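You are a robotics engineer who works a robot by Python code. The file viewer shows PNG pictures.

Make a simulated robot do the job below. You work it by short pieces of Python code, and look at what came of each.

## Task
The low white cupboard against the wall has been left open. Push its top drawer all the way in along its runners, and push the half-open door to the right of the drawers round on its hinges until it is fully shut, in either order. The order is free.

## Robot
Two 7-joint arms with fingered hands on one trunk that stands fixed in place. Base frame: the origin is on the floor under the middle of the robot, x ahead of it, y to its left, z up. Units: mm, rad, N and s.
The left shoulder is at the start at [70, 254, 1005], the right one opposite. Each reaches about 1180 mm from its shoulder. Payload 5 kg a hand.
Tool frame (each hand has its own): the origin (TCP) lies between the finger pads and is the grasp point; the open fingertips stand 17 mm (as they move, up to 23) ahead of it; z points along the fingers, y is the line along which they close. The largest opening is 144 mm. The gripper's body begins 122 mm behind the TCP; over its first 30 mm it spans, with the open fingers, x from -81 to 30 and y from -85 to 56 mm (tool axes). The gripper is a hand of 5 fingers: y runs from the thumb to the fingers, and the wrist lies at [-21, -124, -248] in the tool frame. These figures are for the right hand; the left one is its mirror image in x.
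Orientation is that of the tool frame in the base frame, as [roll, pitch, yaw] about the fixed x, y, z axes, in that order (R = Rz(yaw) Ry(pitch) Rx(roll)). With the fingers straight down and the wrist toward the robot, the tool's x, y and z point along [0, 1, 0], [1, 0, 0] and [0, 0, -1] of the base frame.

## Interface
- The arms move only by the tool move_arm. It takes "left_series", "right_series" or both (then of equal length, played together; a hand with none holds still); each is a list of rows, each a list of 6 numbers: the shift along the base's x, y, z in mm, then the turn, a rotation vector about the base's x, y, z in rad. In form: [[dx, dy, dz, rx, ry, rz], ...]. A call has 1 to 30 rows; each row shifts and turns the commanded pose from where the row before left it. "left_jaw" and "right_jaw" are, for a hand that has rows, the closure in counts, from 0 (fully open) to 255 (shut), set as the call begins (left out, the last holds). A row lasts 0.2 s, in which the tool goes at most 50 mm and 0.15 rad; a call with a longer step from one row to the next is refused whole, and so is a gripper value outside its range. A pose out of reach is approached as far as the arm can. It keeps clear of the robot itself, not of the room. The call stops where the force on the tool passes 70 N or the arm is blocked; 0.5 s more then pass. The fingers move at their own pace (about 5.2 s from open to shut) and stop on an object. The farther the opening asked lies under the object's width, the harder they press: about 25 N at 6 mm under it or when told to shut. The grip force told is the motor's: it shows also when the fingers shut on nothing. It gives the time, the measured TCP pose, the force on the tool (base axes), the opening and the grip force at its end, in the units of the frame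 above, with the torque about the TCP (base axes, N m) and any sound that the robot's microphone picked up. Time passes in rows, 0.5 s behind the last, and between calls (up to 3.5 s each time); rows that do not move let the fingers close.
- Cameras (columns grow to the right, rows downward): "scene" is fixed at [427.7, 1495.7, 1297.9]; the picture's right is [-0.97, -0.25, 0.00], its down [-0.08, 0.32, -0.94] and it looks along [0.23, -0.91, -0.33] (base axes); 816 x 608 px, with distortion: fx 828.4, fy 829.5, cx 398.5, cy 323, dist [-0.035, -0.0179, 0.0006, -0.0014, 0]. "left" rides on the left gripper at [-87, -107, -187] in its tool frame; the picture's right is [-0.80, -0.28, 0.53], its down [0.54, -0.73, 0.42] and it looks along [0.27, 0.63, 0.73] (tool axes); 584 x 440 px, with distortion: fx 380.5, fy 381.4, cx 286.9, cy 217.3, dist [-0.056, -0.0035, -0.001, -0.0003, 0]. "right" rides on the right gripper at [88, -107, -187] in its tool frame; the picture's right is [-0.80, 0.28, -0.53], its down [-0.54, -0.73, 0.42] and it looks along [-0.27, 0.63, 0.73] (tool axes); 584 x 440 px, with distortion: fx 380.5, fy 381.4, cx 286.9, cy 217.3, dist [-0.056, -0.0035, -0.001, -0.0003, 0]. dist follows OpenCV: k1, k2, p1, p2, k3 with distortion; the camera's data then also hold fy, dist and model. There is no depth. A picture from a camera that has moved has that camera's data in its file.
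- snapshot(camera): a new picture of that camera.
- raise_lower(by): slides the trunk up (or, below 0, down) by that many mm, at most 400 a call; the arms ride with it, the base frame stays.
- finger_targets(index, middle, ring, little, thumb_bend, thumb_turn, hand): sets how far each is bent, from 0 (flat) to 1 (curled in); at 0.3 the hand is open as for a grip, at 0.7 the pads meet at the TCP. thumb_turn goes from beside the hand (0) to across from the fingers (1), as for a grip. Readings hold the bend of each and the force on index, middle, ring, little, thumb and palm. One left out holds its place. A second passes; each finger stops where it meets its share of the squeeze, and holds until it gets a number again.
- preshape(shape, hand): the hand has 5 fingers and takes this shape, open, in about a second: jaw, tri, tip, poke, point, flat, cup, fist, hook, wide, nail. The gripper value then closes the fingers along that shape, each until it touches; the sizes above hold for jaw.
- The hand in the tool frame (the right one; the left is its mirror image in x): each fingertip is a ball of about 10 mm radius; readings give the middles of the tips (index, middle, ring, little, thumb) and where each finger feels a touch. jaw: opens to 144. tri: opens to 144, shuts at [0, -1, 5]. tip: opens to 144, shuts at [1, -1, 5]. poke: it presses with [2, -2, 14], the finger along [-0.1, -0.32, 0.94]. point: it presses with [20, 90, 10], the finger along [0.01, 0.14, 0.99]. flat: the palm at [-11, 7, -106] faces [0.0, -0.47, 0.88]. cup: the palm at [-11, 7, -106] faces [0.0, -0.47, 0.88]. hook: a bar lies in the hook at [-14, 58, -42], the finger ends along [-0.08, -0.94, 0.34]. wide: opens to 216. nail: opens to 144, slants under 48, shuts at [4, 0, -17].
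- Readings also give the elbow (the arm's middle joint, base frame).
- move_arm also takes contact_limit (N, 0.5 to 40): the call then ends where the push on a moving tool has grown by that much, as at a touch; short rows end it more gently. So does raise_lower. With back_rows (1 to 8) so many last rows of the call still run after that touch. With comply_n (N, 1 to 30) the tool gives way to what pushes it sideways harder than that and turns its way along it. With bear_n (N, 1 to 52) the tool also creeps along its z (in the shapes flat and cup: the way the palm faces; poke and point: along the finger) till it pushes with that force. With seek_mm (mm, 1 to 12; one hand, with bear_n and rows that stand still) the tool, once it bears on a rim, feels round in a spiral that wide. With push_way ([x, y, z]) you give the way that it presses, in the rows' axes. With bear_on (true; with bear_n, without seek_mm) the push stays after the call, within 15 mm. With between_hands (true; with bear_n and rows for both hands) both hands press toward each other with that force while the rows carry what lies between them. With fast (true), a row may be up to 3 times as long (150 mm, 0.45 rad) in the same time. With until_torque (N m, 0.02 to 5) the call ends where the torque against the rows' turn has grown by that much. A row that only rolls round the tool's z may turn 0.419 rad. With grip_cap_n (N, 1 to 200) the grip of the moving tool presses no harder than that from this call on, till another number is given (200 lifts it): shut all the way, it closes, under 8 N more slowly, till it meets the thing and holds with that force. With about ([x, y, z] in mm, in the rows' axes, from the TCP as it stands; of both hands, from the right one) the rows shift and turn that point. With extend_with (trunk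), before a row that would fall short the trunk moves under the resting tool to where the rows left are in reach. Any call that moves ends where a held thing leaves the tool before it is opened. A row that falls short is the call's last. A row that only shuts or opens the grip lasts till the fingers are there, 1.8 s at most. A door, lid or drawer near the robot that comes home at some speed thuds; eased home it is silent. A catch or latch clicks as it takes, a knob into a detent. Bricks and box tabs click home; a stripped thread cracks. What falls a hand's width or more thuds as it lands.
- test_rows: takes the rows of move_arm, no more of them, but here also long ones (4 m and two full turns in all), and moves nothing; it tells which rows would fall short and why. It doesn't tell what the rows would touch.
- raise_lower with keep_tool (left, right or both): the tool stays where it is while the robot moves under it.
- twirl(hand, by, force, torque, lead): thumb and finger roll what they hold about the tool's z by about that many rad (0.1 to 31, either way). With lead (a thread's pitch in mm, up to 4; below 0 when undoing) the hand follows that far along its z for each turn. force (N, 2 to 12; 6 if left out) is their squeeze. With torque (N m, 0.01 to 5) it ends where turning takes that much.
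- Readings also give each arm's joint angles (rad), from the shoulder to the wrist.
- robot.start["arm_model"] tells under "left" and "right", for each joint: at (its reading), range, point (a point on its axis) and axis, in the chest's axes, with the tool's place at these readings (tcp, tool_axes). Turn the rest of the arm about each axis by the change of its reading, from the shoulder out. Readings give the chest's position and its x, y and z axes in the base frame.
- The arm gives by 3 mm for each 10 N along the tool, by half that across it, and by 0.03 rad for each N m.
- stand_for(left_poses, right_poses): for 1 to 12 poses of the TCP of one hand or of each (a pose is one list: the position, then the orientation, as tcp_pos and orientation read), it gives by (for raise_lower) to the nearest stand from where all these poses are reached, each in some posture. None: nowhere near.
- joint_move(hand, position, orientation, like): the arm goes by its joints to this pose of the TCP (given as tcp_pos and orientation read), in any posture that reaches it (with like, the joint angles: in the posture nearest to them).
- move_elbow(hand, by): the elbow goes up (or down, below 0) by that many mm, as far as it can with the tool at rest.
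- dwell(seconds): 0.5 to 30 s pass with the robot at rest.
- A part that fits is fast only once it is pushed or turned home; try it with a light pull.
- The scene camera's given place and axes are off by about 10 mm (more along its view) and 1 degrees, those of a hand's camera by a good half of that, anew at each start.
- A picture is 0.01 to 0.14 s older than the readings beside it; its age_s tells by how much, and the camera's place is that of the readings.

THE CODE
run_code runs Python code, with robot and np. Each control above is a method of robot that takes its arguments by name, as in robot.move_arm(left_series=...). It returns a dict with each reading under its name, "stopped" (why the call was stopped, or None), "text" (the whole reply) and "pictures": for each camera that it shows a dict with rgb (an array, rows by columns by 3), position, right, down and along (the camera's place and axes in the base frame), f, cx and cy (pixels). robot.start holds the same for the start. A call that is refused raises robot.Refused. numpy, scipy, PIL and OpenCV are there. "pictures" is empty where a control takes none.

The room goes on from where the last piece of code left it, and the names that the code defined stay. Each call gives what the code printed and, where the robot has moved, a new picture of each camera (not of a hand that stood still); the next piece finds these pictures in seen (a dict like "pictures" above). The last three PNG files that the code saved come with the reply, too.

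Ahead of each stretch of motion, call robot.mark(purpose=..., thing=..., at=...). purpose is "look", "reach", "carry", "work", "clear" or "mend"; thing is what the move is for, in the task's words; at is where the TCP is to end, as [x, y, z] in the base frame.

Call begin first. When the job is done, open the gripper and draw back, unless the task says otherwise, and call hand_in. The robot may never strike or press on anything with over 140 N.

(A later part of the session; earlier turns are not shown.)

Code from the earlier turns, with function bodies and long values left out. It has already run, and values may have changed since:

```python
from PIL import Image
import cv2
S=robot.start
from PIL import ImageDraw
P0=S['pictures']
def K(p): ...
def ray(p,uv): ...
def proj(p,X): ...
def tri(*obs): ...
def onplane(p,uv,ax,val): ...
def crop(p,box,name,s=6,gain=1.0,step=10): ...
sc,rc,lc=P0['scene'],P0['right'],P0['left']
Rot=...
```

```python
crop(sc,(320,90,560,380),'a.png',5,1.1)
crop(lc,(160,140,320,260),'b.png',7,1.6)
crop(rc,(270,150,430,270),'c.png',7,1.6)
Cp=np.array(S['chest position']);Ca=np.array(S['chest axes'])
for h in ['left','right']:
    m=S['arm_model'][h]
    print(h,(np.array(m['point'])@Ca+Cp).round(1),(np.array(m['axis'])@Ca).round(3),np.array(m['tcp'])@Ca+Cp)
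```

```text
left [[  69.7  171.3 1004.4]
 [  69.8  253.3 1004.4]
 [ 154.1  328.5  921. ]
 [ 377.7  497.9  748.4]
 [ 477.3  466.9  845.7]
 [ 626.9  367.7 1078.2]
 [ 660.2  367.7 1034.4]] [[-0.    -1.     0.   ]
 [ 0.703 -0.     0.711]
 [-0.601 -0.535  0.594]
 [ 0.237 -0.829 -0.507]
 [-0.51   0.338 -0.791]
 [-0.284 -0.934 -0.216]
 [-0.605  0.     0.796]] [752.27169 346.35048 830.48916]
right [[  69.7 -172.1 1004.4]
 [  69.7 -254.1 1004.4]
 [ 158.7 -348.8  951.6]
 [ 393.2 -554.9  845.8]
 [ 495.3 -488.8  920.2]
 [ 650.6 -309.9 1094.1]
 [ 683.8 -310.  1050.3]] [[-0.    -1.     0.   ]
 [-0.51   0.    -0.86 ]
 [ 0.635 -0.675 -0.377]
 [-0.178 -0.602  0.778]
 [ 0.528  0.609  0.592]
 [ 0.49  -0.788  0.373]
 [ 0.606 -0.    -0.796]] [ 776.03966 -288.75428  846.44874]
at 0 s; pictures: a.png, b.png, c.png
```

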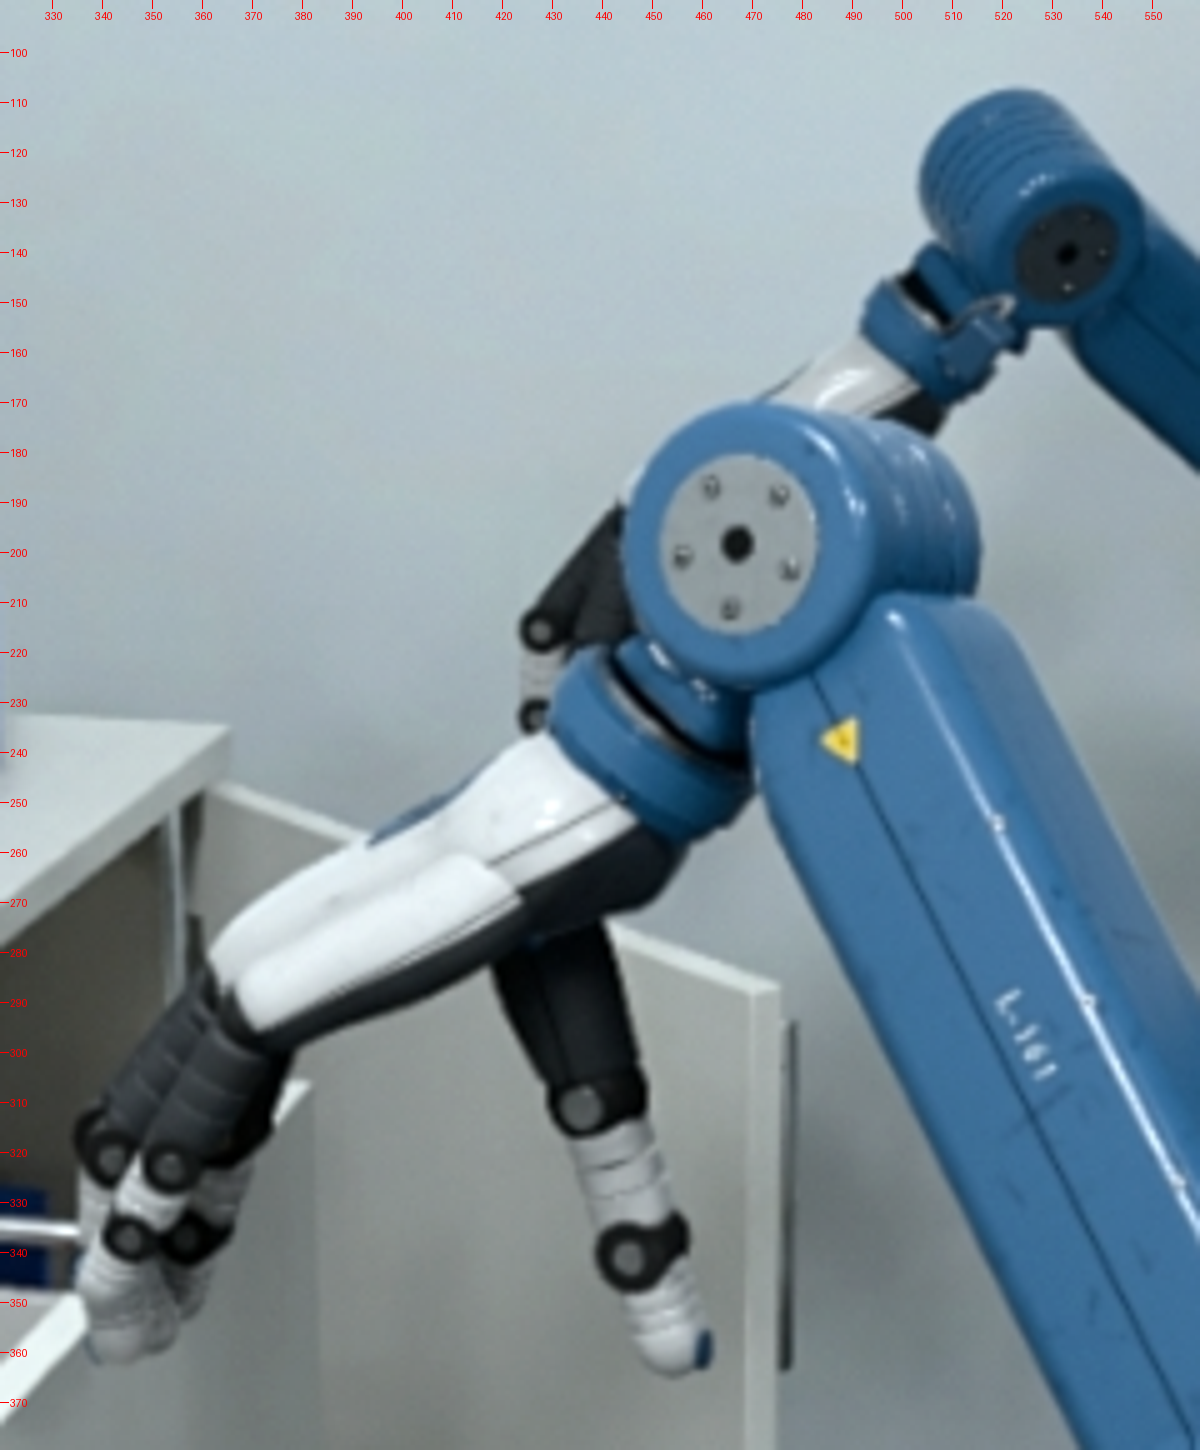

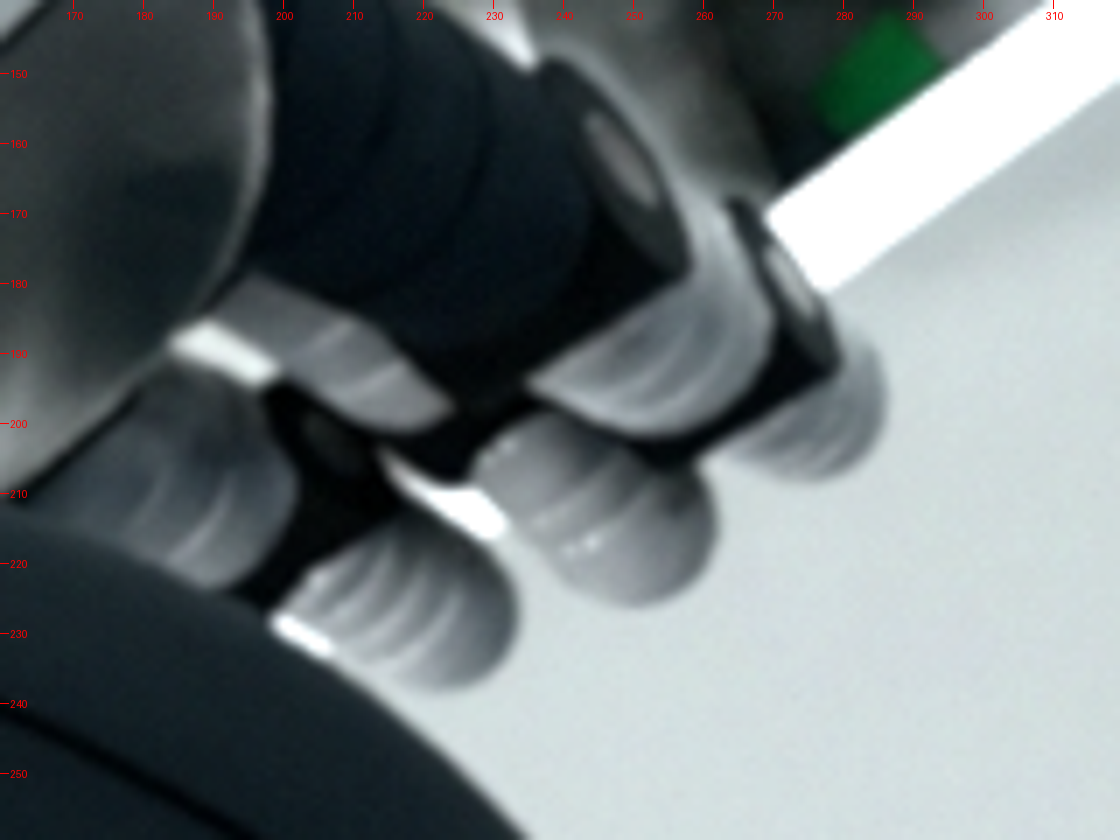

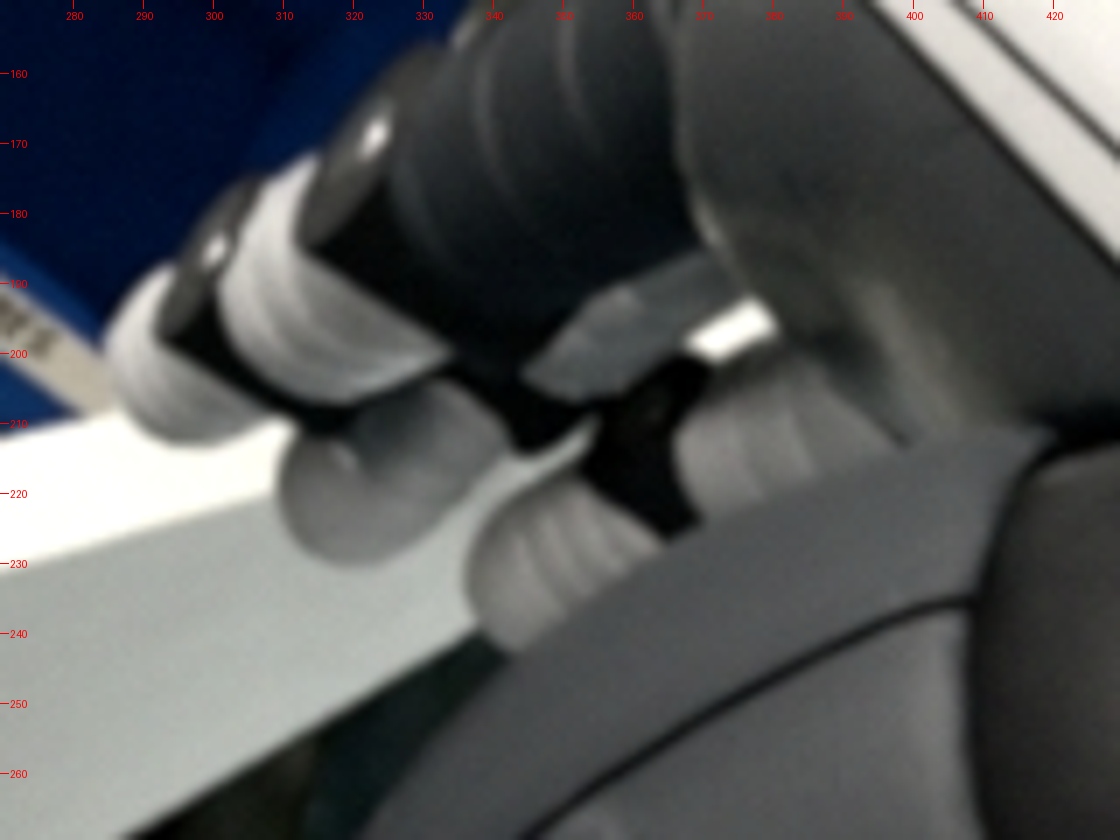

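```python
from scipy.optimize import least_squares
def adj(p,v):
    # v: shift and turn in the camera's own axes
    A=np.stack([p['right'],p['down'],p['along']],1)
    U,_,Vt=np.linalg.svd(A);A=U@Vt
    B=A@Rot.from_rotvec(v[3:]).as_matrix()
    q=dict(p);q['position']=p['position']+A@v[:3];q['right'],q['down'],q['along']=B.T
    return q
def tips(r,h):
    R=Rot.from_euler('xyz',r[h+'_orientation']).as_matrix()
    return np.array(r[h+'_fingertips'])@R.T+r[h+'_tcp_pos']
init=dict(x0=1030,y0=0,psi=0,W=450,d=170,zt=790,zb=555,z0=95,t=18,hw=64,hl=80,ho=35,zh=675,DW=450,th=0.9,hu=0,hv=-450,z23=320,zh2=430,zh3=200,cw=50,ce=60,ov=10,ztop=820,ve=-460)
names=list(init)
def geo(g):
    c,s=np.cos(g['psi']),np.sin(g['psi'])
    def C(u,v,z): return np.array([g['x0']+c*u-s*v,g['y0']+s*u+c*v,z])
    def D(r,n,z,th=None):
        # r along the door from hinge end, n out of its outer face
        th=g['th'] if th is None else th
        return C(g['hu']-np.sin(th)*r-np.cos(th)*n,g['hv']+np.cos(th)*r-np.sin(th)*n,z)
    return C,D
def linedist(p,A,B,uv):
    o,d=ray(p,uv);n=np.cross(A-o,B-o);n/=np.linalg.norm(n);return np.array([n@d*p['f']])
def resid(x,verbose=False):
    g=dict(zip(names,x[18:]));s_,l_,r_=adj(sc,x[:6]),adj(lc,x[6:12]),adj(rc,x[12:18])
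    C,D=geo(g);W,d,t=g['W'],g['d'],g['t'];m=W/2
    O=[(s_,C(-d,W,g['zt']),(293,403.5)),(s_,C(-d+t,W,g['zt']),(282.5,403)),(s_,C(-d,W,g['zb']),(301.5,535)),(s_,C(-d+t,W,g['zb']),(291.3,533.5)),
       (s_,C(-d,0,g['zt']),(381.5,306)),(s_,C(-d,0,g['zb']),(384,412)),(l_,C(-d,W,g['zb']),(302,301.5)),
       (s_,C(-d,m+g['hw'],g['zh']),(334.5,423)),(l_,C(-d,m+g['hw'],g['zh']),(374.5,203)),(s_,C(-d,m-g['hw'],g['zh']),(357.8,392.7)),(l_,C(-d,m-g['hw'],g['zh']),(478.5,133.5)),
       (s_,C(-d-g['ho'],m+g['hl'],g['zh']),(352.5,430)),(l_,C(-d-g['ho'],m+g['hl'],g['zh']),(373.2,239.5)),(s_,C(-d-g['ho'],m-g['hl'],g['zh']),(380.5,390.5)),(l_,C(-d-g['ho'],m-g['hl'],g['zh']),(520.5,145.5)),
       (l_,C(0,0,g['z0']),(533.5,182)),(r_,C(0,0,g['z0']),(62,211.5)),(l_,C(0,W+1.5,g['z0']),(369,281)),
       (r_,C(0,0,g['z23']),(73,162.5)),(r_,C(0,0,g['zb']-3),(94,84)),
       (s_,C(0,m+g['hw'],g['zh2']),(240.5,524.5)),(s_,C(-g['ho'],m+g['hl'],g['zh2']),(254.5,532)),
       (s_,C(0,m+g['hw'],g['zh3']-0*g['zh3']),None),
       (s_,C(0,m-g['hw'],g['zh3']),(276.5,586)),(l_,C(0,m-g['hw'],g['zh3']),(465,205)),(l_,C(0,m+g['hw'],g['zh3']),(414.5,234.5)),
       (s_,C(-g['ho'],m-g['hl'],g['zh3']),(297,583.5)),(l_,C(-g['ho'],m-g['hl'],g['zh3']),(479,207.5)),(l_,C(-g['ho'],m+g['hl'],g['zh3']),(412,247.5)),
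       (s_,D(g['DW'],-t,g['zt']),(470,287.5)),(r_,D(g['DW'],-t,g['zt']),(49,267.5)),(s_,D(g['DW'],0,g['zt']),(475.3,286.5)),(r_,D(g['DW'],0,g['zt']),(57,292.5)),
       (s_,D(g['DW'],-t,g['z0']),(466.3,565)),(r_,D(g['DW'],-t,g['z0']),(26,378)),(s_,D(g['DW'],0,g['z0']),(471.8,562)),(r_,D(g['DW'],0,g['z0']),(29.5,385.7)),
       (r_,D(0,0,g['z0']),(221,308)),(s_,D(0,-t,g['z0']),(363.5,485)),(s_,D(0,-t,g['zt']),(360.3,247.5)),
       (s_,C(-g['ov'],g['ve'],g['ztop']),(365.5,234.7))]
    TL,TR=tips(S,'left'),tips(S,'right')
    O+=[(l_,TL[0],(274,196.3)),(l_,TL[1],(250,214.3)),(l_,TL[2],(221.7,226.5)),(r_,TR[0],(296.5,201.5)),(r_,TR[1],(321,218.5)),(r_,TR[2],(348,231.5)),(s_,TL[4],(454,357.7)),(s_,TL[2],(343.5,355.5))]
    out=[]
    for p,X,uv in O:
        if uv is None: continue
        e=proj(p,X)[0]-uv;out.append(e)
        if verbose: print(uv,X.round(),e.round(1))
    for h,j,k,uv in [('left',5,'cw',(466.8,198.2)),('right',5,'cw',(532.8,140.2)),('left',3,'ce',(659,472.7)),('right',3,'ce',(637.3,244))]:
        mm=S['arm_model'][h];X=(np.array(mm['point'][j])-g[k]*np.array(mm['axis'][j]))@Ca+Cp+[2,0,0]
        e=proj(s_,X)[0]-uv;out.append(e/2)
        if verbose: print(h,j,e.round(1))
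    Ls=[(l_,C(-d,0,g['zt']),C(-d,W,g['zt']),(278,181)),(l_,C(-d,0,g['zt']),C(-d,W,g['zt']),(528,0)),
        (r_,D(0,0,g['zt']),D(400,0,g['zt']),(308,219.5)),(r_,D(0,-t,g['zt']),D(400,-t,g['zt']),(282,209)),
        (r_,D(0,0,0),D(0,0,800),(337,240)),
        (r_,C(-d+t,0,0),C(-d+t,0,800),(9.5,40)),(r_,C(-d+t,0,0),C(-d+t,0,800),(8.5,115)),
        (r_,C(0,0,g['z0']),C(0,W,g['z0']),(0,175)),(l_,C(0,0,g['z0']),C(0,W,g['z0']),(287,329)),
        (s_,C(0,W+1.5,0),C(0,W+1.5,800),(199,606)),(s_,C(0,W+1.5,0),C(0,W+1.5,800),(189.5,525)),(s_,C(0,W+3,0),C(0,W+3,800),(173.5,397)),
        (s_,C(0,0,g['z23']),C(0,W,g['z23']),(224,606)),(s_,C(0,0,g['z23']),C(0,W,g['z23']),(288,516)),
        (s_,C(-g['ov'],0,g['ztop']),C(-g['ov'],W,g['ztop']),(130,418)),(s_,C(-g['ov'],0,g['ztop']),C(-g['ov'],W,g['ztop']),(240,331)),
        (l_,C(-g['ov'],0,g['ztop']),C(-g['ov'],W,g['ztop']),(260,36)),(r_,C(-g['ov'],0,g['ztop']),C(-g['ov'],W,g['ztop']),(299,66)),
        ]
    for p,A,B,uv in Ls:
        e=linedist(p,A,B,uv);out.append(e)
        if verbose: print('line',uv,e.round(1))
    out+= [x[:3]/12,x[3:6]/0.0175,x[6:9]/5,x[9:12]/0.01,x[12:15]/5,x[15:18]/0.01]
    return np.concatenate(out)
x0=np.r_[np.zeros(18),list(init.values())].astype(float)
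sol=least_squares(resid,x0,x_scale='jac',loss='soft_l1')
resid(sol.x,True)
G=dict(zip(names,sol.x[18:]));cov=np.linalg.pinv(sol.jac.T@sol.jac)
print(sol.x[:18].round(4));print({k:(round(v,3),round(float(np.sqrt(cov[18+i,18+i])),3)) for i,(k,v) in enumerate(G.items())})
CAL=dict(scene=sol.x[:6],left=sol.x[6:12],right=sol.x[12:18])
```

```text
(293, 403.5) [896. 464. 776.] [-0.3 -0. ]
(282.5, 403) [913. 464. 776.] [-0.3 -0.6]
(301.5, 535) [896. 464. 546.] [ 0.2 -0. ]
(291.3, 533.5) [913. 464. 546.] [0.5 0. ]
(381.5, 306) [897.  -5. 776.] [0.3 0.3]
(384, 412) [897.  -5. 546.] [ 0.5 -1.6]
(302, 301.5) [896. 464. 546.] [1.6 1.3]
(334.5, 423) [896. 293. 662.] [-0.1 -0.2]
(374.5, 203) [896. 293. 662.] [-0.9  0. ]
(357.8, 392.7) [897. 165. 662.] [-0.4  0.1]
(478.5, 133.5) [897. 165. 662.] [0.2 0.4]
(352.5, 430) [858. 313. 662.] [-0.7  0.2]
(373.2, 239.5) [858. 313. 662.] [-0.2 -0.4]
(380.5, 390.5) [858. 145. 662.] [-0.4 -0.1]
(520.5, 145.5) [858. 145. 662.] [0.3 0.3]
(533.5, 182) [1097.   -5.   76.] [0.4 0.1]
(62, 211.5) [1097.   -5.   76.] [0.  1.1]
(369, 281) [1095.  466.   76.] [-0.2  0.2]
(73, 162.5) [1097.   -5.  309.] [0.8 0.2]
(94, 84) [1097.   -5.  543.] [-0.4 -0.3]
(240.5, 524.5) [1096.  294.  426.] [-0.1 -0.6]
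(254.5, 532) [1058.  314.  426.] [0.1 0.6]
(276.5, 586) [1097.  166.  189.] [-0.3  0.6]
(465, 205) [1097.  166.  189.] [-3.5 -4.3]
(414.5, 234.5) [1096.  294.  189.] [-2.  -3.5]
(297, 583.5) [1058.  146.  189.] [-0.5  0.2]
(479, 207.5) [1058.  146.  189.] [0.3 0.6]
(412, 247.5) [1058.  314.  189.] [1.  0.7]
(470, 287.5) [ 749. -162.  776.] [-0.7  1. ]
(49, 267.5) [ 749. -162.  776.] [-0.  -0.1]
(475.3, 286.5) [ 738. -174.  776.] [0.2 0.6]
(57, 292.5) [ 738. -174.  776.] [-0.1  0.1]
(466.3, 565) [ 749. -162.   76.] [-0.2 -0.3]
(26, 378) [ 749. -162.   76.] [ 0.6 -0.2]
(471.8, 562) [ 738. -174.   76.] [-0.2  0.2]
(29.5, 385.7) [ 738. -174.   76.] [-0.4  0.1]
(221, 308) [1093. -476.   76.] [-0.6  0.1]
(363.5, 485) [1104. -463.   76.] [ 1.2 -0.8]
(360.3, 247.5) [1104. -463.  776.] [-4.3 -1.6]
(365.5, 234.7) [1085. -488.  800.] [0.4 0.5]
(274, 196.3) [839. 337. 822.] [ 0.9 -1.4]
(250, 214.3) [840. 362. 821.] [-0.8  0.1]
(221.7, 226.5) [841. 386. 826.] [-0.1  0.3]
(296.5, 201.5) [ 863. -278.  836.] [-0.8  0.2]
(321, 218.5) [ 864. -303.  836.] [0.2 0.4]
(348, 231.5) [ 866. -326.  842.] [ 0.4 -1.2]
(454, 357.7) [674. 347. 823.] [-0.   0.6]
(343.5, 355.5) [841. 386. 826.] [-0.2  1.1]
left 5 [ 1.3 -2.4]
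right 5 [ 3.4 -0. ]
left 3 [ 1.6 -1.3]
right 3 [ 0.4 -0.8]
line (278, 181) [-0.2]
line (528, 0) [-0.1]
line (308, 219.5) [0.5]
line (282, 209) [0.5]
line (337, 240) [1.]
line (9.5, 40) [-0.3]
line (8.5, 115) [0.1]
line (0, 175) [-0.1]
line (287, 329) [-0.]
line (199, 606) [-0.8]
line (189.5, 525) [-0.3]
line (173.5, 397) [-0.1]
line (224, 606) [-0.2]
line (288, 516) [0.3]
line (130, 418) [-0.7]
line (240, 331) [0.9]
line (260, 36) [0.7]
line (299, 66) [-1.3]
[-3.41720e+00 -1.88310e+00 -1.11953e+01 -1.30000e-03 -2.84000e-02
  9.70000e-03 -5.69400e-01 -6.22700e-01 -7.11900e-01 -1.27000e-02
 -1.11000e-02  3.60000e-03  3.64720e+00 -1.20440e+00 -1.40949e+01
  4.00000e-03  6.90000e-03 -8.30000e-03]
{'x0': (np.float64(1097.213), 2.666), 'y0': (np.float64(-4.647), 1.786), 'psi': (np.float64(0.004), 0.003), 'W': (np.float64(469.416), 2.563), 'd': (np.float64(199.783), 1.601), 'zt': (np.float64(776.41), 1.474), 'zb': (np.float64(545.637), 2.623), 'z0': (np.float64(76.081), 4.855), 't': (np.float64(17.008), 0.658), 'hw': (np.float64(64.159), 0.867), 'hl': (np.float64(84.026), 0.829), 'ho': (np.float64(38.448), 0.877), 'zh': (np.float64(661.692), 1.906), 'DW': (np.float64(465.936), 3.997), 'th': (np.float64(0.864), 0.007), 'hu': (np.float64(-5.541), 4.139), 'hv': (np.float64(-470.988), 3.117), 'z23': (np.float64(309.079), 4.382), 'zh2': (np.float64(426.1), 3.674), 'zh3': (np.float64(188.595), 4.877), 'cw': (np.float64(45.735), 6.067), 'ce': (np.float64(53.18), 5.707), 'ov': (np.float64(14.126), 10.947), 'ztop': (np.float64(799.552), 7.266), 've': (np.float64(-483.097), 33.35)}
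at 0 s; pictures: none, as the robot has not moved
```

```python
C,D=geo(G)
s_=adj(sc,CAL['scene']);r_=adj(rc,CAL['right'])
print('wall foot',onplane(s_,(477,481),2,0),onplane(s_,(600,497),2,0),'bin',onplane(s_,(640,565),2,0))
# door handle place along the door
def on_door(p,uv,n=0):
    o,d=ray(p,uv);A=D(0,n,0);N=D(0,1,0)-D(0,0,0);X=o+d*((A-o)@N)/(d@N);return round((X-A)@(D(1,0,0)-D(0,0,0))),round(X[2])
print('posts',on_door(r_,(112,296)),on_door(r_,(88.5,328)),'bar',on_door(s_,(477.5,294),38),on_door(s_,(476.5,363),38))
def Rt(r,h): return Rot.from_euler('xyz',r[h+'_orientation'])
R0=Rot.from_matrix(np.array([[0,1,0],[1,0,0],[0,0,-1]]).T)
def Rgoal(alpha,yaw=0): return Rot.from_rotvec([0,0,np.radians(yaw)])*Rot.from_rotvec([0,-np.radians(alpha),0])*R0
TIP={'left':np.array([16.,82,6]),'right':np.array([-16.,82,6])}
def rows_from(r,h,pts,Rs):
    # pts: places of the middle fingertip; gives TCP rows
    p=np.array(r[h+'_tcp_pos'],float);R=Rt(r,h);out=[]
    for X,Q in zip(pts,Rs):
        q=np.array(X)-Q.apply(TIP[h]);out.append([*map(float,q-p),*map(float,(Q*R.inv()).as_rotvec())]);p,R=q,Q
    return out
def ease(n): 
    t=np.arange(1,n+1)/n;return t*t*(3-2*t)
def glide(r,h,X1,R1,n,via=None):
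    Ra=Rt(r,h);X0=np.array(r[h+'_tcp_pos'])+Ra.apply(TIP[h]);X1=np.array(X1,float)
    V=(X0+X1)/2 if via is None else np.array(via,float)
    w=(R1*Ra.inv()).as_rotvec();s=ease(n)
    return rows_from(r,h,[(1-a)**2*X0+2*a*(1-a)*V+a*a*X1 for a in s],[Rot.from_rotvec(w*a)*Ra for a in s])
Lreach=glide(S,'left',[865,240,722],Rgoal(62),13,via=[825,270,735])
print(np.round(Lreach,2))
print(robot.test_rows(left_series=Lreach+[[45,0,0,0,0,0]]*5+[[15,0,0,0,0,0]])['text'])
```

```text
wall foot [ 818.9 -684.4    0. ] [ 451.4 -678.9    0. ] bin [ 335.2 -369.3    0. ]
posts (419, 713) (419, 582) bar (427, 744) (427, 578)
[[-5.700e-01 -3.090e+00 -4.360e+00  0.000e+00 -2.000e-02  0.000e+00]
 [-1.290e+00 -8.420e+00 -1.192e+01  0.000e+00 -5.000e-02  0.000e+00]
 [-1.100e+00 -1.230e+01 -1.756e+01  0.000e+00 -8.000e-02  0.000e+00]
 [ 1.100e-01 -1.468e+01 -2.114e+01  0.000e+00 -1.000e-01  0.000e+00]
 [ 2.200e+00 -1.563e+01 -2.268e+01  0.000e+00 -1.100e-01  0.000e+00]
 [ 4.830e+00 -1.534e+01 -2.236e+01  0.000e+00 -1.200e-01  0.000e+00]
 [ 7.540e+00 -1.408e+01 -2.051e+01  0.000e+00 -1.200e-01  0.000e+00]
 [ 9.830e+00 -1.216e+01 -1.754e+01  0.000e+00 -1.200e-01  0.000e+00]
 [ 1.121e+01 -9.860e+00 -1.397e+01  0.000e+00 -1.100e-01  0.000e+00]
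 [ 1.133e+01 -7.470e+00 -1.027e+01  0.000e+00 -1.000e-01  0.000e+00]
 [ 9.930e+00 -5.170e+00 -6.840e+00  0.000e+00 -8.000e-02  0.000e+00]
 [ 6.980e+00 -3.050e+00 -3.870e+00  0.000e+00 -5.000e-02  0.000e+00]
 [ 2.590e+00 -1.030e+00 -1.270e+00  0.000e+00 -2.000e-02  0.000e+00]]
every row is in reach
left fingertips at the last pose, as now bent (base frame): [[1102.0, 216.0, 722.0], [1104.0, 241.0, 722.0], [1099.0, 264.0, 726.0], [1074.0, 286.0, 736.0], [1024.0, 224.0, 578.0]]
at 0 s; pictures: scene
```

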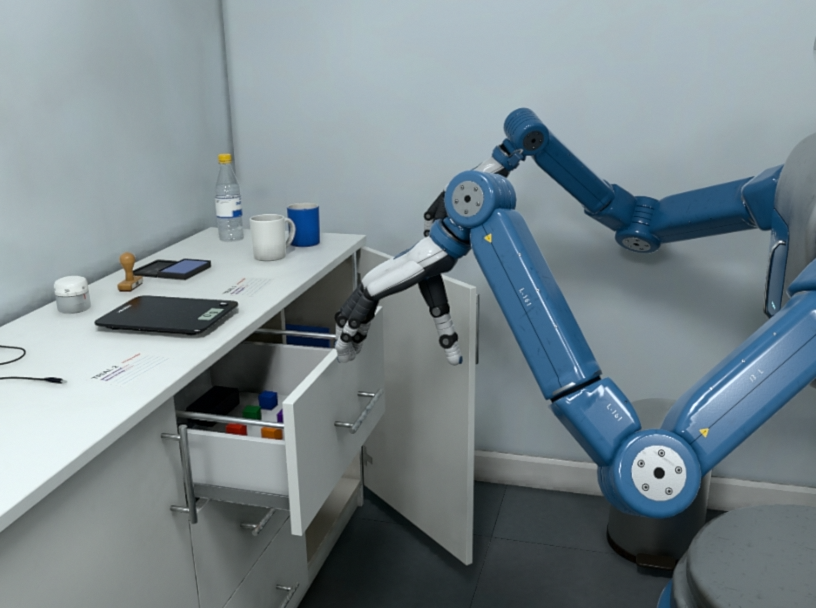

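```python
def endpos(r,h,rows): return [round(float(v),1) for v in np.array(r[h+'_tcp_pos'])+np.array(rows)[:,:3].sum(0)]
robot.mark(purpose='reach',thing='top drawer',at=endpos(S,'left',Lreach))
r=robot.move_arm(left_series=Lreach)
print(r['text']);print(tips(r,'left').round(1))
r1=r
```

```text
clock: 3.8
left_tcp_pos: [820.4, 225.4, 654.3]
left_orientation: [2.062, 0.0, 1.572]
left_ft_force: [0.3, -0.2, 0.5]
left_ft_torque: [-0.01, 0.03, 0.02]
left_width: 143.8
left_finger_force: 0.1
left_shape: jaw
left_bend: [0.3, 0.3, 0.3, 0.3, 0.3, 0.97]
left_finger forces: [0.0, 0.0, 0.1, 0.0, 0.1, 0.0]
left_fingertips: [[-9.6, 81.8, 4.6], [16.2, 82.0, 5.8], [39.3, 83.0, 0.3], [61.6, 79.6, -27.2], [0.4, -83.5, 3.6]]
left_joint angles: [0.054, 0.155, -0.14, 1.902, -0.607, -0.274, 0.731]
left_elbow: [131.5, 321.1, 545.7]
right_tcp_pos: [781.7, -288.4, 840.9]
right_orientation: [-3.141, -0.001, 1.572]
right_ft_force: [0.2, 0.9, -0.3]
right_ft_torque: [-0.01, 0.0, 0.01]
right_width: 143.5
right_finger_force: 0.1
right_shape: jaw
right_bend: [0.3, 0.3, 0.3, 0.3, 0.3, 0.97]
right_finger forces: [0.0, 0.1, 0.0, 0.1, 0.0, 0.0]
right_fingertips: [[9.4, 80.8, 5.8], [-16.0, 81.6, 5.7], [-39.4, 83.4, -0.1], [-60.9, 79.5, -25.2], [0.3, -83.8, 2.5]]
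right_joint angles: [1.035, 0.74, -0.618, 1.871, 0.827, -1.721, 0.661]
right_elbow: [396.6, -554.1, 845.8]
left joints allow a turn about the tool's z of: [2.094, -0.175]
trunk travel left (down, up): [-102.0, 838.0]
chest position: [4.9, -1.3, 1004.0]
chest axes: [[1.0, 0.0, -0.005], [0.0, 1.0, 0.0008], [0.005, -0.0008, 1.0]]
[[863.1 215.9 724.3]
 [864.2 241.7 723.9]
 [859.8 264.7 727.3]
 [833.9 287.  737.3]
 [784.2 225.8 579. ]]
at 4 s; pictures: scene, left
```

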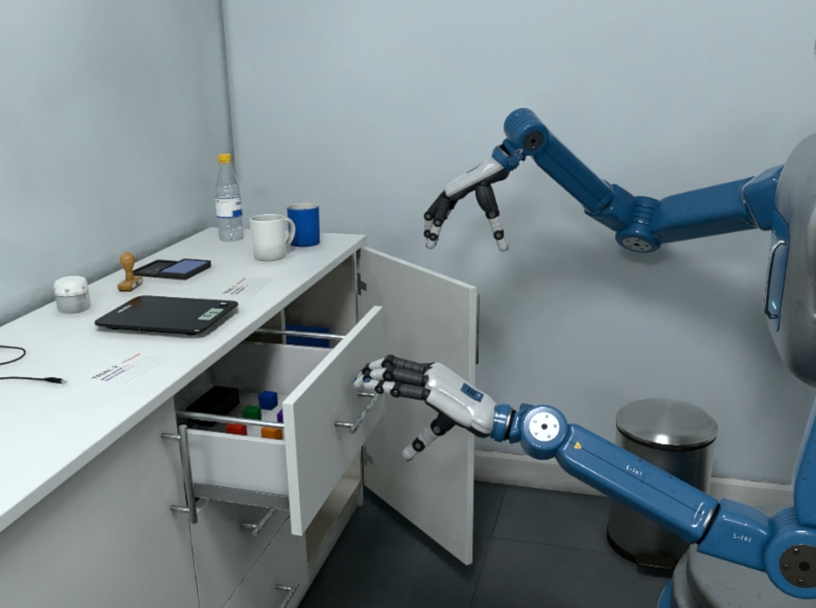

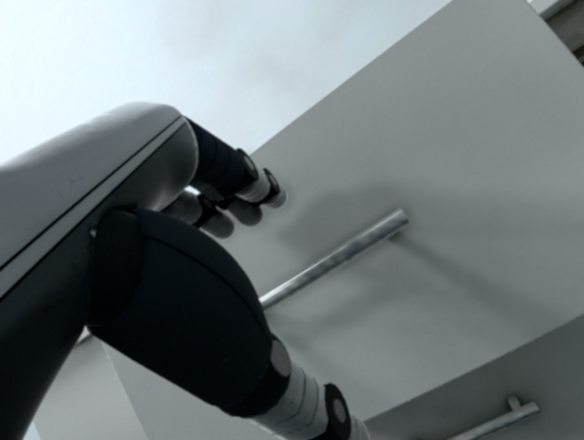

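```python
l1=adj(seen['left'],CAL['left'])
print('check bar end',proj(l1,C(-G['d']-G['ho'],G['W']/2-G['hl'],G['zh'])),proj(l1,C(-G['ho'],G['W']/2-G['hl'],G['zh2'])))
def show(r,h):
    print('stopped:',r['stopped'])
    o='right' if h=='left' else 'left'
    print('\n'.join(l for l in r['text'].split('\n') if not l.startswith(o)));print(tips(r,h).round(1))
rows=[[10,0,0,0,0,0]]*20+[[5,0,0,0,0,0]]
robot.mark(purpose='work',thing='top drawer',at=[1045,225,654])
r=robot.move_arm(left_series=rows,contact_limit=28)
show(r,'left');r2=r
```

```text
check bar end [[404.44916606 214.04450203]] [[535.78987146 406.68293476]]
stopped: None
clock: 12.6
left_tcp_pos: [1024.2, 224.1, 653.1]
left_orientation: [2.057, 0.0, 1.572]
left_ft_force: [-2.7, 0.0, -0.2]
left_ft_torque: [0.01, -0.15, 0.04]
left_width: 143.9
left_finger_force: 0.0
left_shape: jaw
left_bend: [0.3, 0.3, 0.3, 0.3, 0.3, 0.97]
left_finger forces: [0.0, 2.9, 0.0, 0.1, 0.1, 0.0]
left_fingertips: [[-9.6, 81.8, 4.6], [15.9, 81.7, 4.6], [39.3, 83.0, 0.3], [61.6, 79.6, -27.2], [0.4, -83.5, 3.6]]
left_touch: [-, [9.9, 85.8, 16.7], -, -, -]
left_joint angles: [0.473, 0.026, -0.051, 1.321, -0.635, -0.072, 0.675]
left_elbow: [315.7, 263.5, 604.5]
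left joints allow a turn about the tool's z of: [5.411, -0.175]
trunk travel left (down, up): [-102.0, 838.0]
chest position: [6.2, -0.9, 1003.9]
chest axes: [[1.0, 0.0, -0.0059], [0.0, 1.0, 0.001], [0.0059, -0.001, 1.0]]
[[1066.5  214.6  723.3]
 [1066.4  240.1  723.2]
 [1063.2  263.4  726.3]
 [1037.3  285.7  736.2]
 [ 988.4  224.5  577.6]]
at 13 s; pictures: scene, left
```

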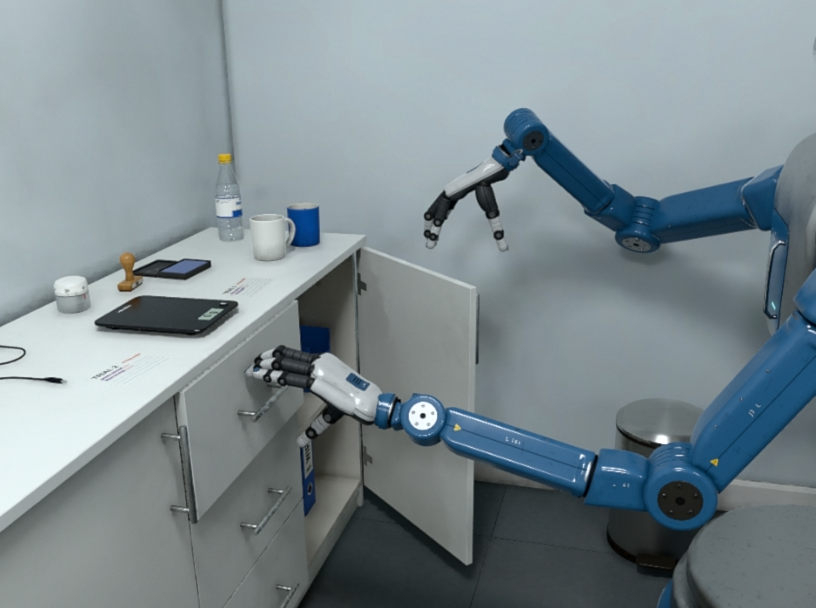

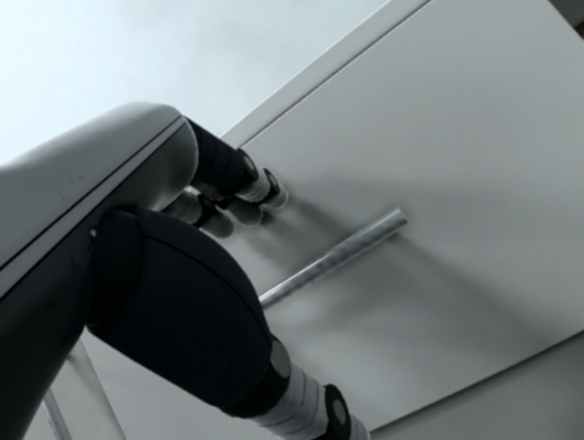

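```python
robot.mark(purpose='work',thing='top drawer',at=[1046,224,653])
r=robot.move_arm(left_series=[[4,0,0,0,0,0]]*2+[[3,0,0,0,0,0]]+[[2,0,0,0,0,0]]*11,contact_limit=12)
show(r,'left');r3=r
```

```text
stopped: stopped in row 10 (left hand): the force on the tool changed by as much as was asked; the commanded pose now lies on the row's line, as far along as the tool got
clock: 15.2
left_tcp_pos: [1043.0, 224.6, 654.9]
left_orientation: [2.032, -0.002, 1.572]
left_ft_force: [-5.5, 0.5, 0.7]
left_ft_torque: [-0.02, -0.43, 0.03]
left_width: 144.1
left_finger_force: 0.1
left_shape: jaw
left_bend: [0.3, 0.31, 0.3, 0.3, 0.3, 0.97]
left_finger forces: [0.1, 5.9, 0.1, 0.0, 0.0, 0.1]
left_fingertips: [[-9.6, 81.8, 4.6], [16.2, 81.6, 6.0], [39.3, 83.0, 0.3], [61.6, 79.6, -27.2], [0.4, -83.5, 3.6]]
left_touch: [-, [9.8, 84.2, 16.7], -, -, -]
left_joint angles: [0.513, -0.023, 0.014, 1.243, -0.667, 0.005, 0.639]
left_elbow: [329.6, 243.1, 614.6]
left joints allow a turn about the tool's z of: [5.411, -0.175]
trunk travel left (down, up): [-102.0, 838.0]
chest position: [6.1, -1.0, 1003.9]
chest axes: [[1.0, -0.0001, -0.0056], [0.0001, 1.0, 0.0011], [0.0056, -0.0011, 1.0]]
heard: click
stopped in row 10 (left hand): the force on the tool changed by as much as was asked; the commanded pose now lies on the row's line, as far along as the tool got
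[[1083.5  214.9  726.1]
 [1084.7  240.7  725.3]
 [1080.2  263.8  729.2]
 [1054.   286.   738.4]
 [1009.1  225.1  578.5]]
at 15 s; pictures: scene, left
```

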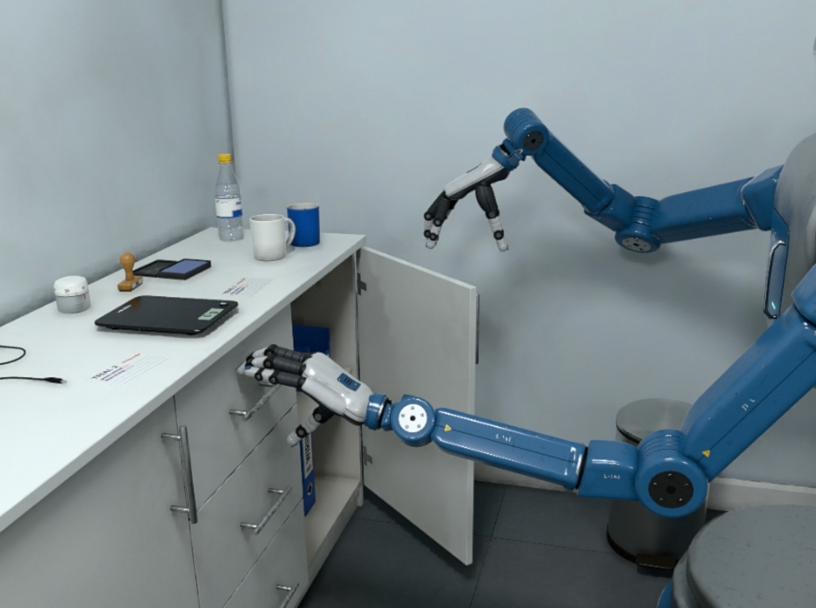

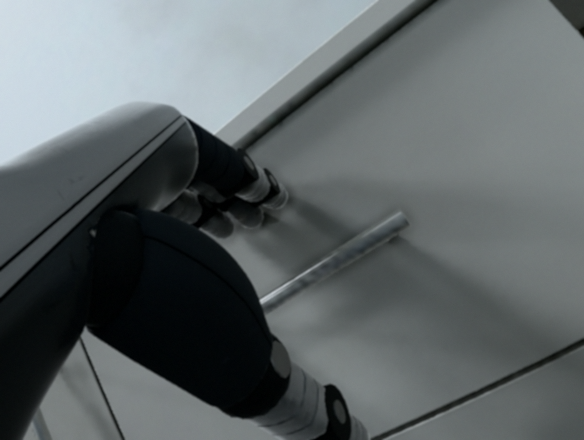

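```python
s=np.diff(np.r_[0,ease(7)])
rows=[[-170*float(a),0,0,0,0,0] for a in s]
robot.mark(purpose='clear',thing='top drawer',at=endpos(r,'left',rows))
r=robot.move_arm(left_series=rows);show(r,'left');r4=r
crop(r['pictures']['scene'],(140,270,380,608),'a.png',4,1.3)
TIP['right']=np.array([9.4,80.8,5.8])  # index fingertip
RC,ZC=345,700
Rreach=glide(r,'right',D(RC,32,ZC),Rgoal(62,24),14,via=D(325,95,790))
# clearance of hand points from door and its handle along the way
HP=np.array([[9,81,6],[-16,82,6],[-39,83,0],[-61,80,-26],[0,-84,3],[12,88,-45],[-16,92,-45],[-40,88,-45],[-65,80,-60],[20,50,-100],[-65,45,-110],[5,-65,-40],[10,-60,-90],[88,-107,-187],[-21,-124,-248]],float)
def clear(r,rows,ths):
    p=np.array(r['right_tcp_pos'],float);R=Rt(r,'right')
    for w,th in zip(rows,ths):
        p=p+w[:3];R=Rot.from_rotvec(w[3:])*R;X=R.apply(HP)+p
        A=D(0,0,0,th);L=np.stack([(X-A)@(D(1,0,0,th)-A),(X-A)@(D(0,1,0,th)-A),X[:,2]],1)
        box=lambda lo,hi:np.linalg.norm(np.maximum(0,np.maximum(np.array(lo)-L,L-np.array(hi))),axis=1).min()-11
        print(p.round(),round(box([0,-18,76],[466,0,777])),round(box([413,0,563],[428,45,740])),X[-1].round())
clear(r,Rreach,[G['th']]*14)
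def arc(r,th0,th1,n,prefix=None):
    ths=np.linspace(th0,th1,n+1)[1:]
    return [D(RC,11,ZC,t) for t in ths],[Rgoal(62,24*max(t,0)/G['th']) for t in ths],ths
fake={'right_tcp_pos':endpos(r,'right',Rreach),'right_orientation':Rgoal(62,24).as_euler('xyz')}
pts,Rs,ths=arc(fake,G['th'],-0.03,10);rows=rows_from(fake,'right',pts,Rs);clear(fake,rows,ths)
print(robot.test_rows(right_series=Rreach+rows)['text'])
```

```text
stopped: None
clock: 17.1
left_tcp_pos: [874.1, 225.2, 655.1]
left_orientation: [2.057, 0.002, 1.577]
left_ft_force: [0.1, 0.2, -0.7]
left_ft_torque: [0.04, -0.02, 0.02]
left_width: 143.6
left_finger_force: 0.1
left_shape: jaw
left_bend: [0.3, 0.3, 0.3, 0.3, 0.3, 0.97]
left_finger forces: [0.1, 0.0, 0.0, 0.1, 0.1, 0.0]
left_fingertips: [[-9.6, 81.8, 4.6], [15.7, 82.0, 5.2], [39.3, 83.0, 0.3], [61.6, 79.6, -27.2], [0.4, -83.5, 3.6]]
left_joint angles: [0.159, 0.122, -0.127, 1.775, -0.593, -0.241, 0.703]
left_elbow: [178.9, 307.5, 548.9]
left joints allow a turn about the tool's z of: [2.094, -0.175]
trunk travel left (down, up): [-102.0, 838.0]
chest position: [5.2, -1.1, 1004.0]
chest axes: [[1.0, 0.0, -0.0053], [0.0, 1.0, 0.0008], [0.0053, -0.0008, 1.0]]
[[916.4 216.  725.3]
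 [916.9 241.3 725.1]
 [912.9 264.9 728.3]
 [886.9 287.  738.1]
 [838.3 225.2 579.6]]
Traceback (most recent call last):
  File "code10", line 6, in <module>
    crop(r['pictures']['scene'],(140,270,380,608),'a.png',4,1.3)
         ~~~~~~~~~~~~~^^^^^^^^^
KeyError: 'scene'
at 17 s; pictures: scene, left
```

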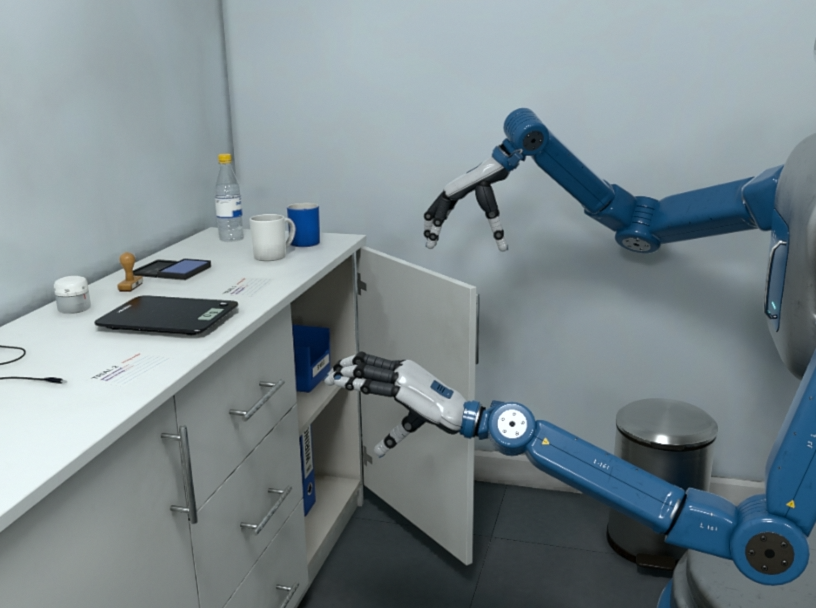

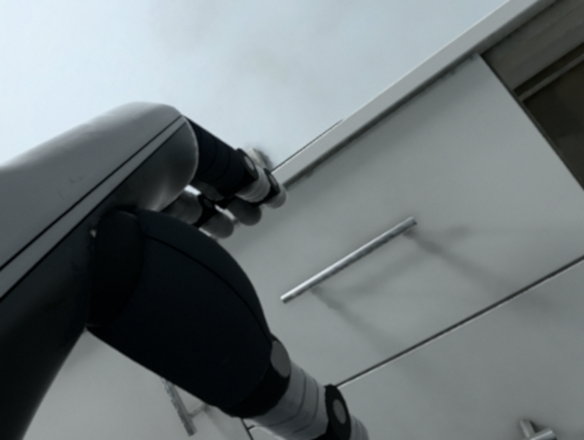

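```python
crop(seen['scene'],(140,270,380,608),'a.png',4,1.3)
TIP['right']=np.array([9.4,80.8,5.8])  # index fingertip
RC,ZC=345,700
Rreach=glide(r,'right',D(RC,32,ZC),Rgoal(62,24),14,via=D(325,95,790))
HP=np.array([[9,81,6],[-16,82,6],[-39,83,0],[-61,80,-26],[0,-84,3],[12,88,-45],[-16,92,-45],[-40,88,-45],[-65,80,-60],[20,50,-100],[-65,45,-110],[5,-65,-40],[10,-60,-90],[88,-107,-187],[-21,-124,-248]],float)
def clear(r,rows,ths):
    p=np.array(r['right_tcp_pos'],float);R=Rt(r,'right')
    for w,th in zip(rows,ths):
        p=p+w[:3];R=Rot.from_rotvec(w[3:])*R;X=R.apply(HP)+p
        A=D(0,0,0,th);L=np.stack([(X-A)@(D(1,0,0,th)-A),(X-A)@(D(0,1,0,th)-A),X[:,2]],1)
        box=lambda lo,hi:np.linalg.norm(np.maximum(0,np.maximum(np.array(lo)-L,L-np.array(hi))),axis=1).min()-11
        print(p.round(),round(box([0,-18,76],[466,0,777])),round(box([413,0,563],[428,45,740])),X[-1].round())
clear(r,Rreach,[G['th']]*14)
def arc(th0,th1,n):
    ths=np.linspace(th0,th1,n+1)[1:]
    return [D(RC,11,ZC,t) for t in ths],[Rgoal(62,24*max(t,0)/G['th']) for t in ths],ths
fake={'right_tcp_pos':endpos(r,'right',Rreach),'right_orientation':Rgoal(62,24).as_euler('xyz')}
pts,Rs,ths=arc(G['th'],-0.03,10);rows=rows_from(fake,'right',pts,Rs);clear(fake,rows,ths)
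print(robot.test_rows(right_series=Rreach+rows)['text'])
# rough forecast of the elbow by least joint motion, checked on the left reach
def fk(h,q):
    m=S['arm_model'][h];R=np.eye(3);t=np.zeros(3);P=[];A=[]
    for i in range(7):
        p=np.array(m['point'][i]);a=np.array(m['axis'][i]);P.append(R@p+t);A.append(R@a)
        Q=Rot.from_rotvec(a*(q[i]-m['at'][i])).as_matrix();t=t+R@(p-Q@p);R=R@Q
    return np.array(P),np.array(A),R@np.array(m['tcp'])+t
def sim(h,q,rows):
    q=np.array(q,float);E=[]
    for w in rows:
        for k in range(10):
            P,A,T=fk(h,q);J=np.vstack([np.cross(A,T-P).T,A.T]);q+=np.linalg.pinv(J)@np.array(w)/10
        E.append(fk(h,q)[0][3]+Cp)
    return q.round(2),np.round(E)
print(sim('left',S['left_joint angles'],Lreach));print(sim('right',r['right_joint angles'],Rreach+rows))
```

```text
[ 780. -290.  838.] 46 107 [ 652. -313. 1084.]
[ 773. -296.  831.] 43 105 [ 636. -323. 1071.]
[ 765. -304.  819.] 40 103 [ 612. -338. 1049.]
[ 756. -313.  804.] 38 103 [ 586. -356. 1019.]
[ 749. -321.  785.] 39 106 [ 559. -374.  982.]
[ 743. -327.  764.] 41 96 [ 536. -392.  938.]
[ 741. -330.  742.] 44 86 [ 518. -408.  889.]
[ 742. -330.  719.] 46 78 [ 508. -420.  838.]
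[ 746. -327.  696.] 44 70 [ 504. -429.  787.]
[ 753. -322.  676.] 40 64 [ 506. -434.  740.]
[ 760. -316.  658.] 34 53 [ 513. -436.  699.]
[ 767. -310.  644.] 27 47 [ 521. -436.  667.]
[ 772. -305.  635.] 23 43 [ 527. -436.  646.]
[ 774. -303.  631.] 21 42 [ 529. -435.  638.]
[ 807. -262.  631.] 0 38 [ 557. -384.  638.]
[ 828. -239.  631.] 0 40 [ 573. -350.  638.]
[ 851. -218.  631.] 0 42 [ 591. -317.  638.]
[ 876. -200.  631.] 0 44 [ 612. -287.  638.]
[ 902. -183.  631.] 0 46 [ 635. -259.  638.]
[ 930. -169.  631.] 0 48 [ 659. -234.  638.]
[ 958. -158.  631.] 0 50 [ 685. -210.  638.]
[ 988. -149.  631.] 0 51 [ 713. -190.  638.]
[1018. -143.  631.] 0 53 [ 741. -172.  638.]
[1048. -140.  631.] -1 56 [ 771. -161.  638.]
every row is in reach
right fingertips at the last pose, as now bent (base frame): [[1090.0, -131.0, 702.0], [1091.0, -156.0, 702.0], [1086.0, -179.0, 706.0], [1062.0, -201.0, 716.0], [1011.0, -140.0, 558.0]]
(array([ 0.04,  0.13, -0.12,  1.91, -0.54, -0.25,  0.63]), array([[374., 498., 745.],
       [361., 498., 730.],
       [339., 497., 707.],
       [310., 494., 681.],
       [276., 488., 654.],
       [239., 477., 629.],
       [204., 461., 606.],
       [174., 438., 586.],
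       [152., 410., 570.],
       [137., 376., 557.],
       [129., 343., 548.],
       [126., 318., 543.],
       [125., 308., 542.]]))
(array([ 0.51, -0.2 ,  0.08,  1.19, -0.37,  0.02,  0.15]), array([[ 388., -560.,  845.],
       [ 371., -573.,  837.],
       [ 342., -592.,  825.],
       [ 304., -613.,  814.],
       [ 259., -634.,  805.],
       [ 214., -650.,  798.],
       [ 174., -657.,  788.],
       [ 142., -652.,  766.],
       [ 119., -635.,  735.],
       [ 106., -613.,  705.],
       [ 101., -592.,  681.],
       [ 101., -575.,  664.],
       [ 104., -564.,  654.],
       [ 106., -560.,  651.],
       [ 136., -514.,  620.],
       [ 153., -476.,  600.],
       [ 171., -435.,  584.],
       [ 190., -393.,  573.],
       [ 210., -351.,  568.],
       [ 232., -309.,  568.],
       [ 254., -268.,  573.],
       [ 277., -227.,  584.],
       [ 301., -190.,  602.],
       [ 329., -165.,  624.]]))
at 17 s; pictures: scene, a.png
```

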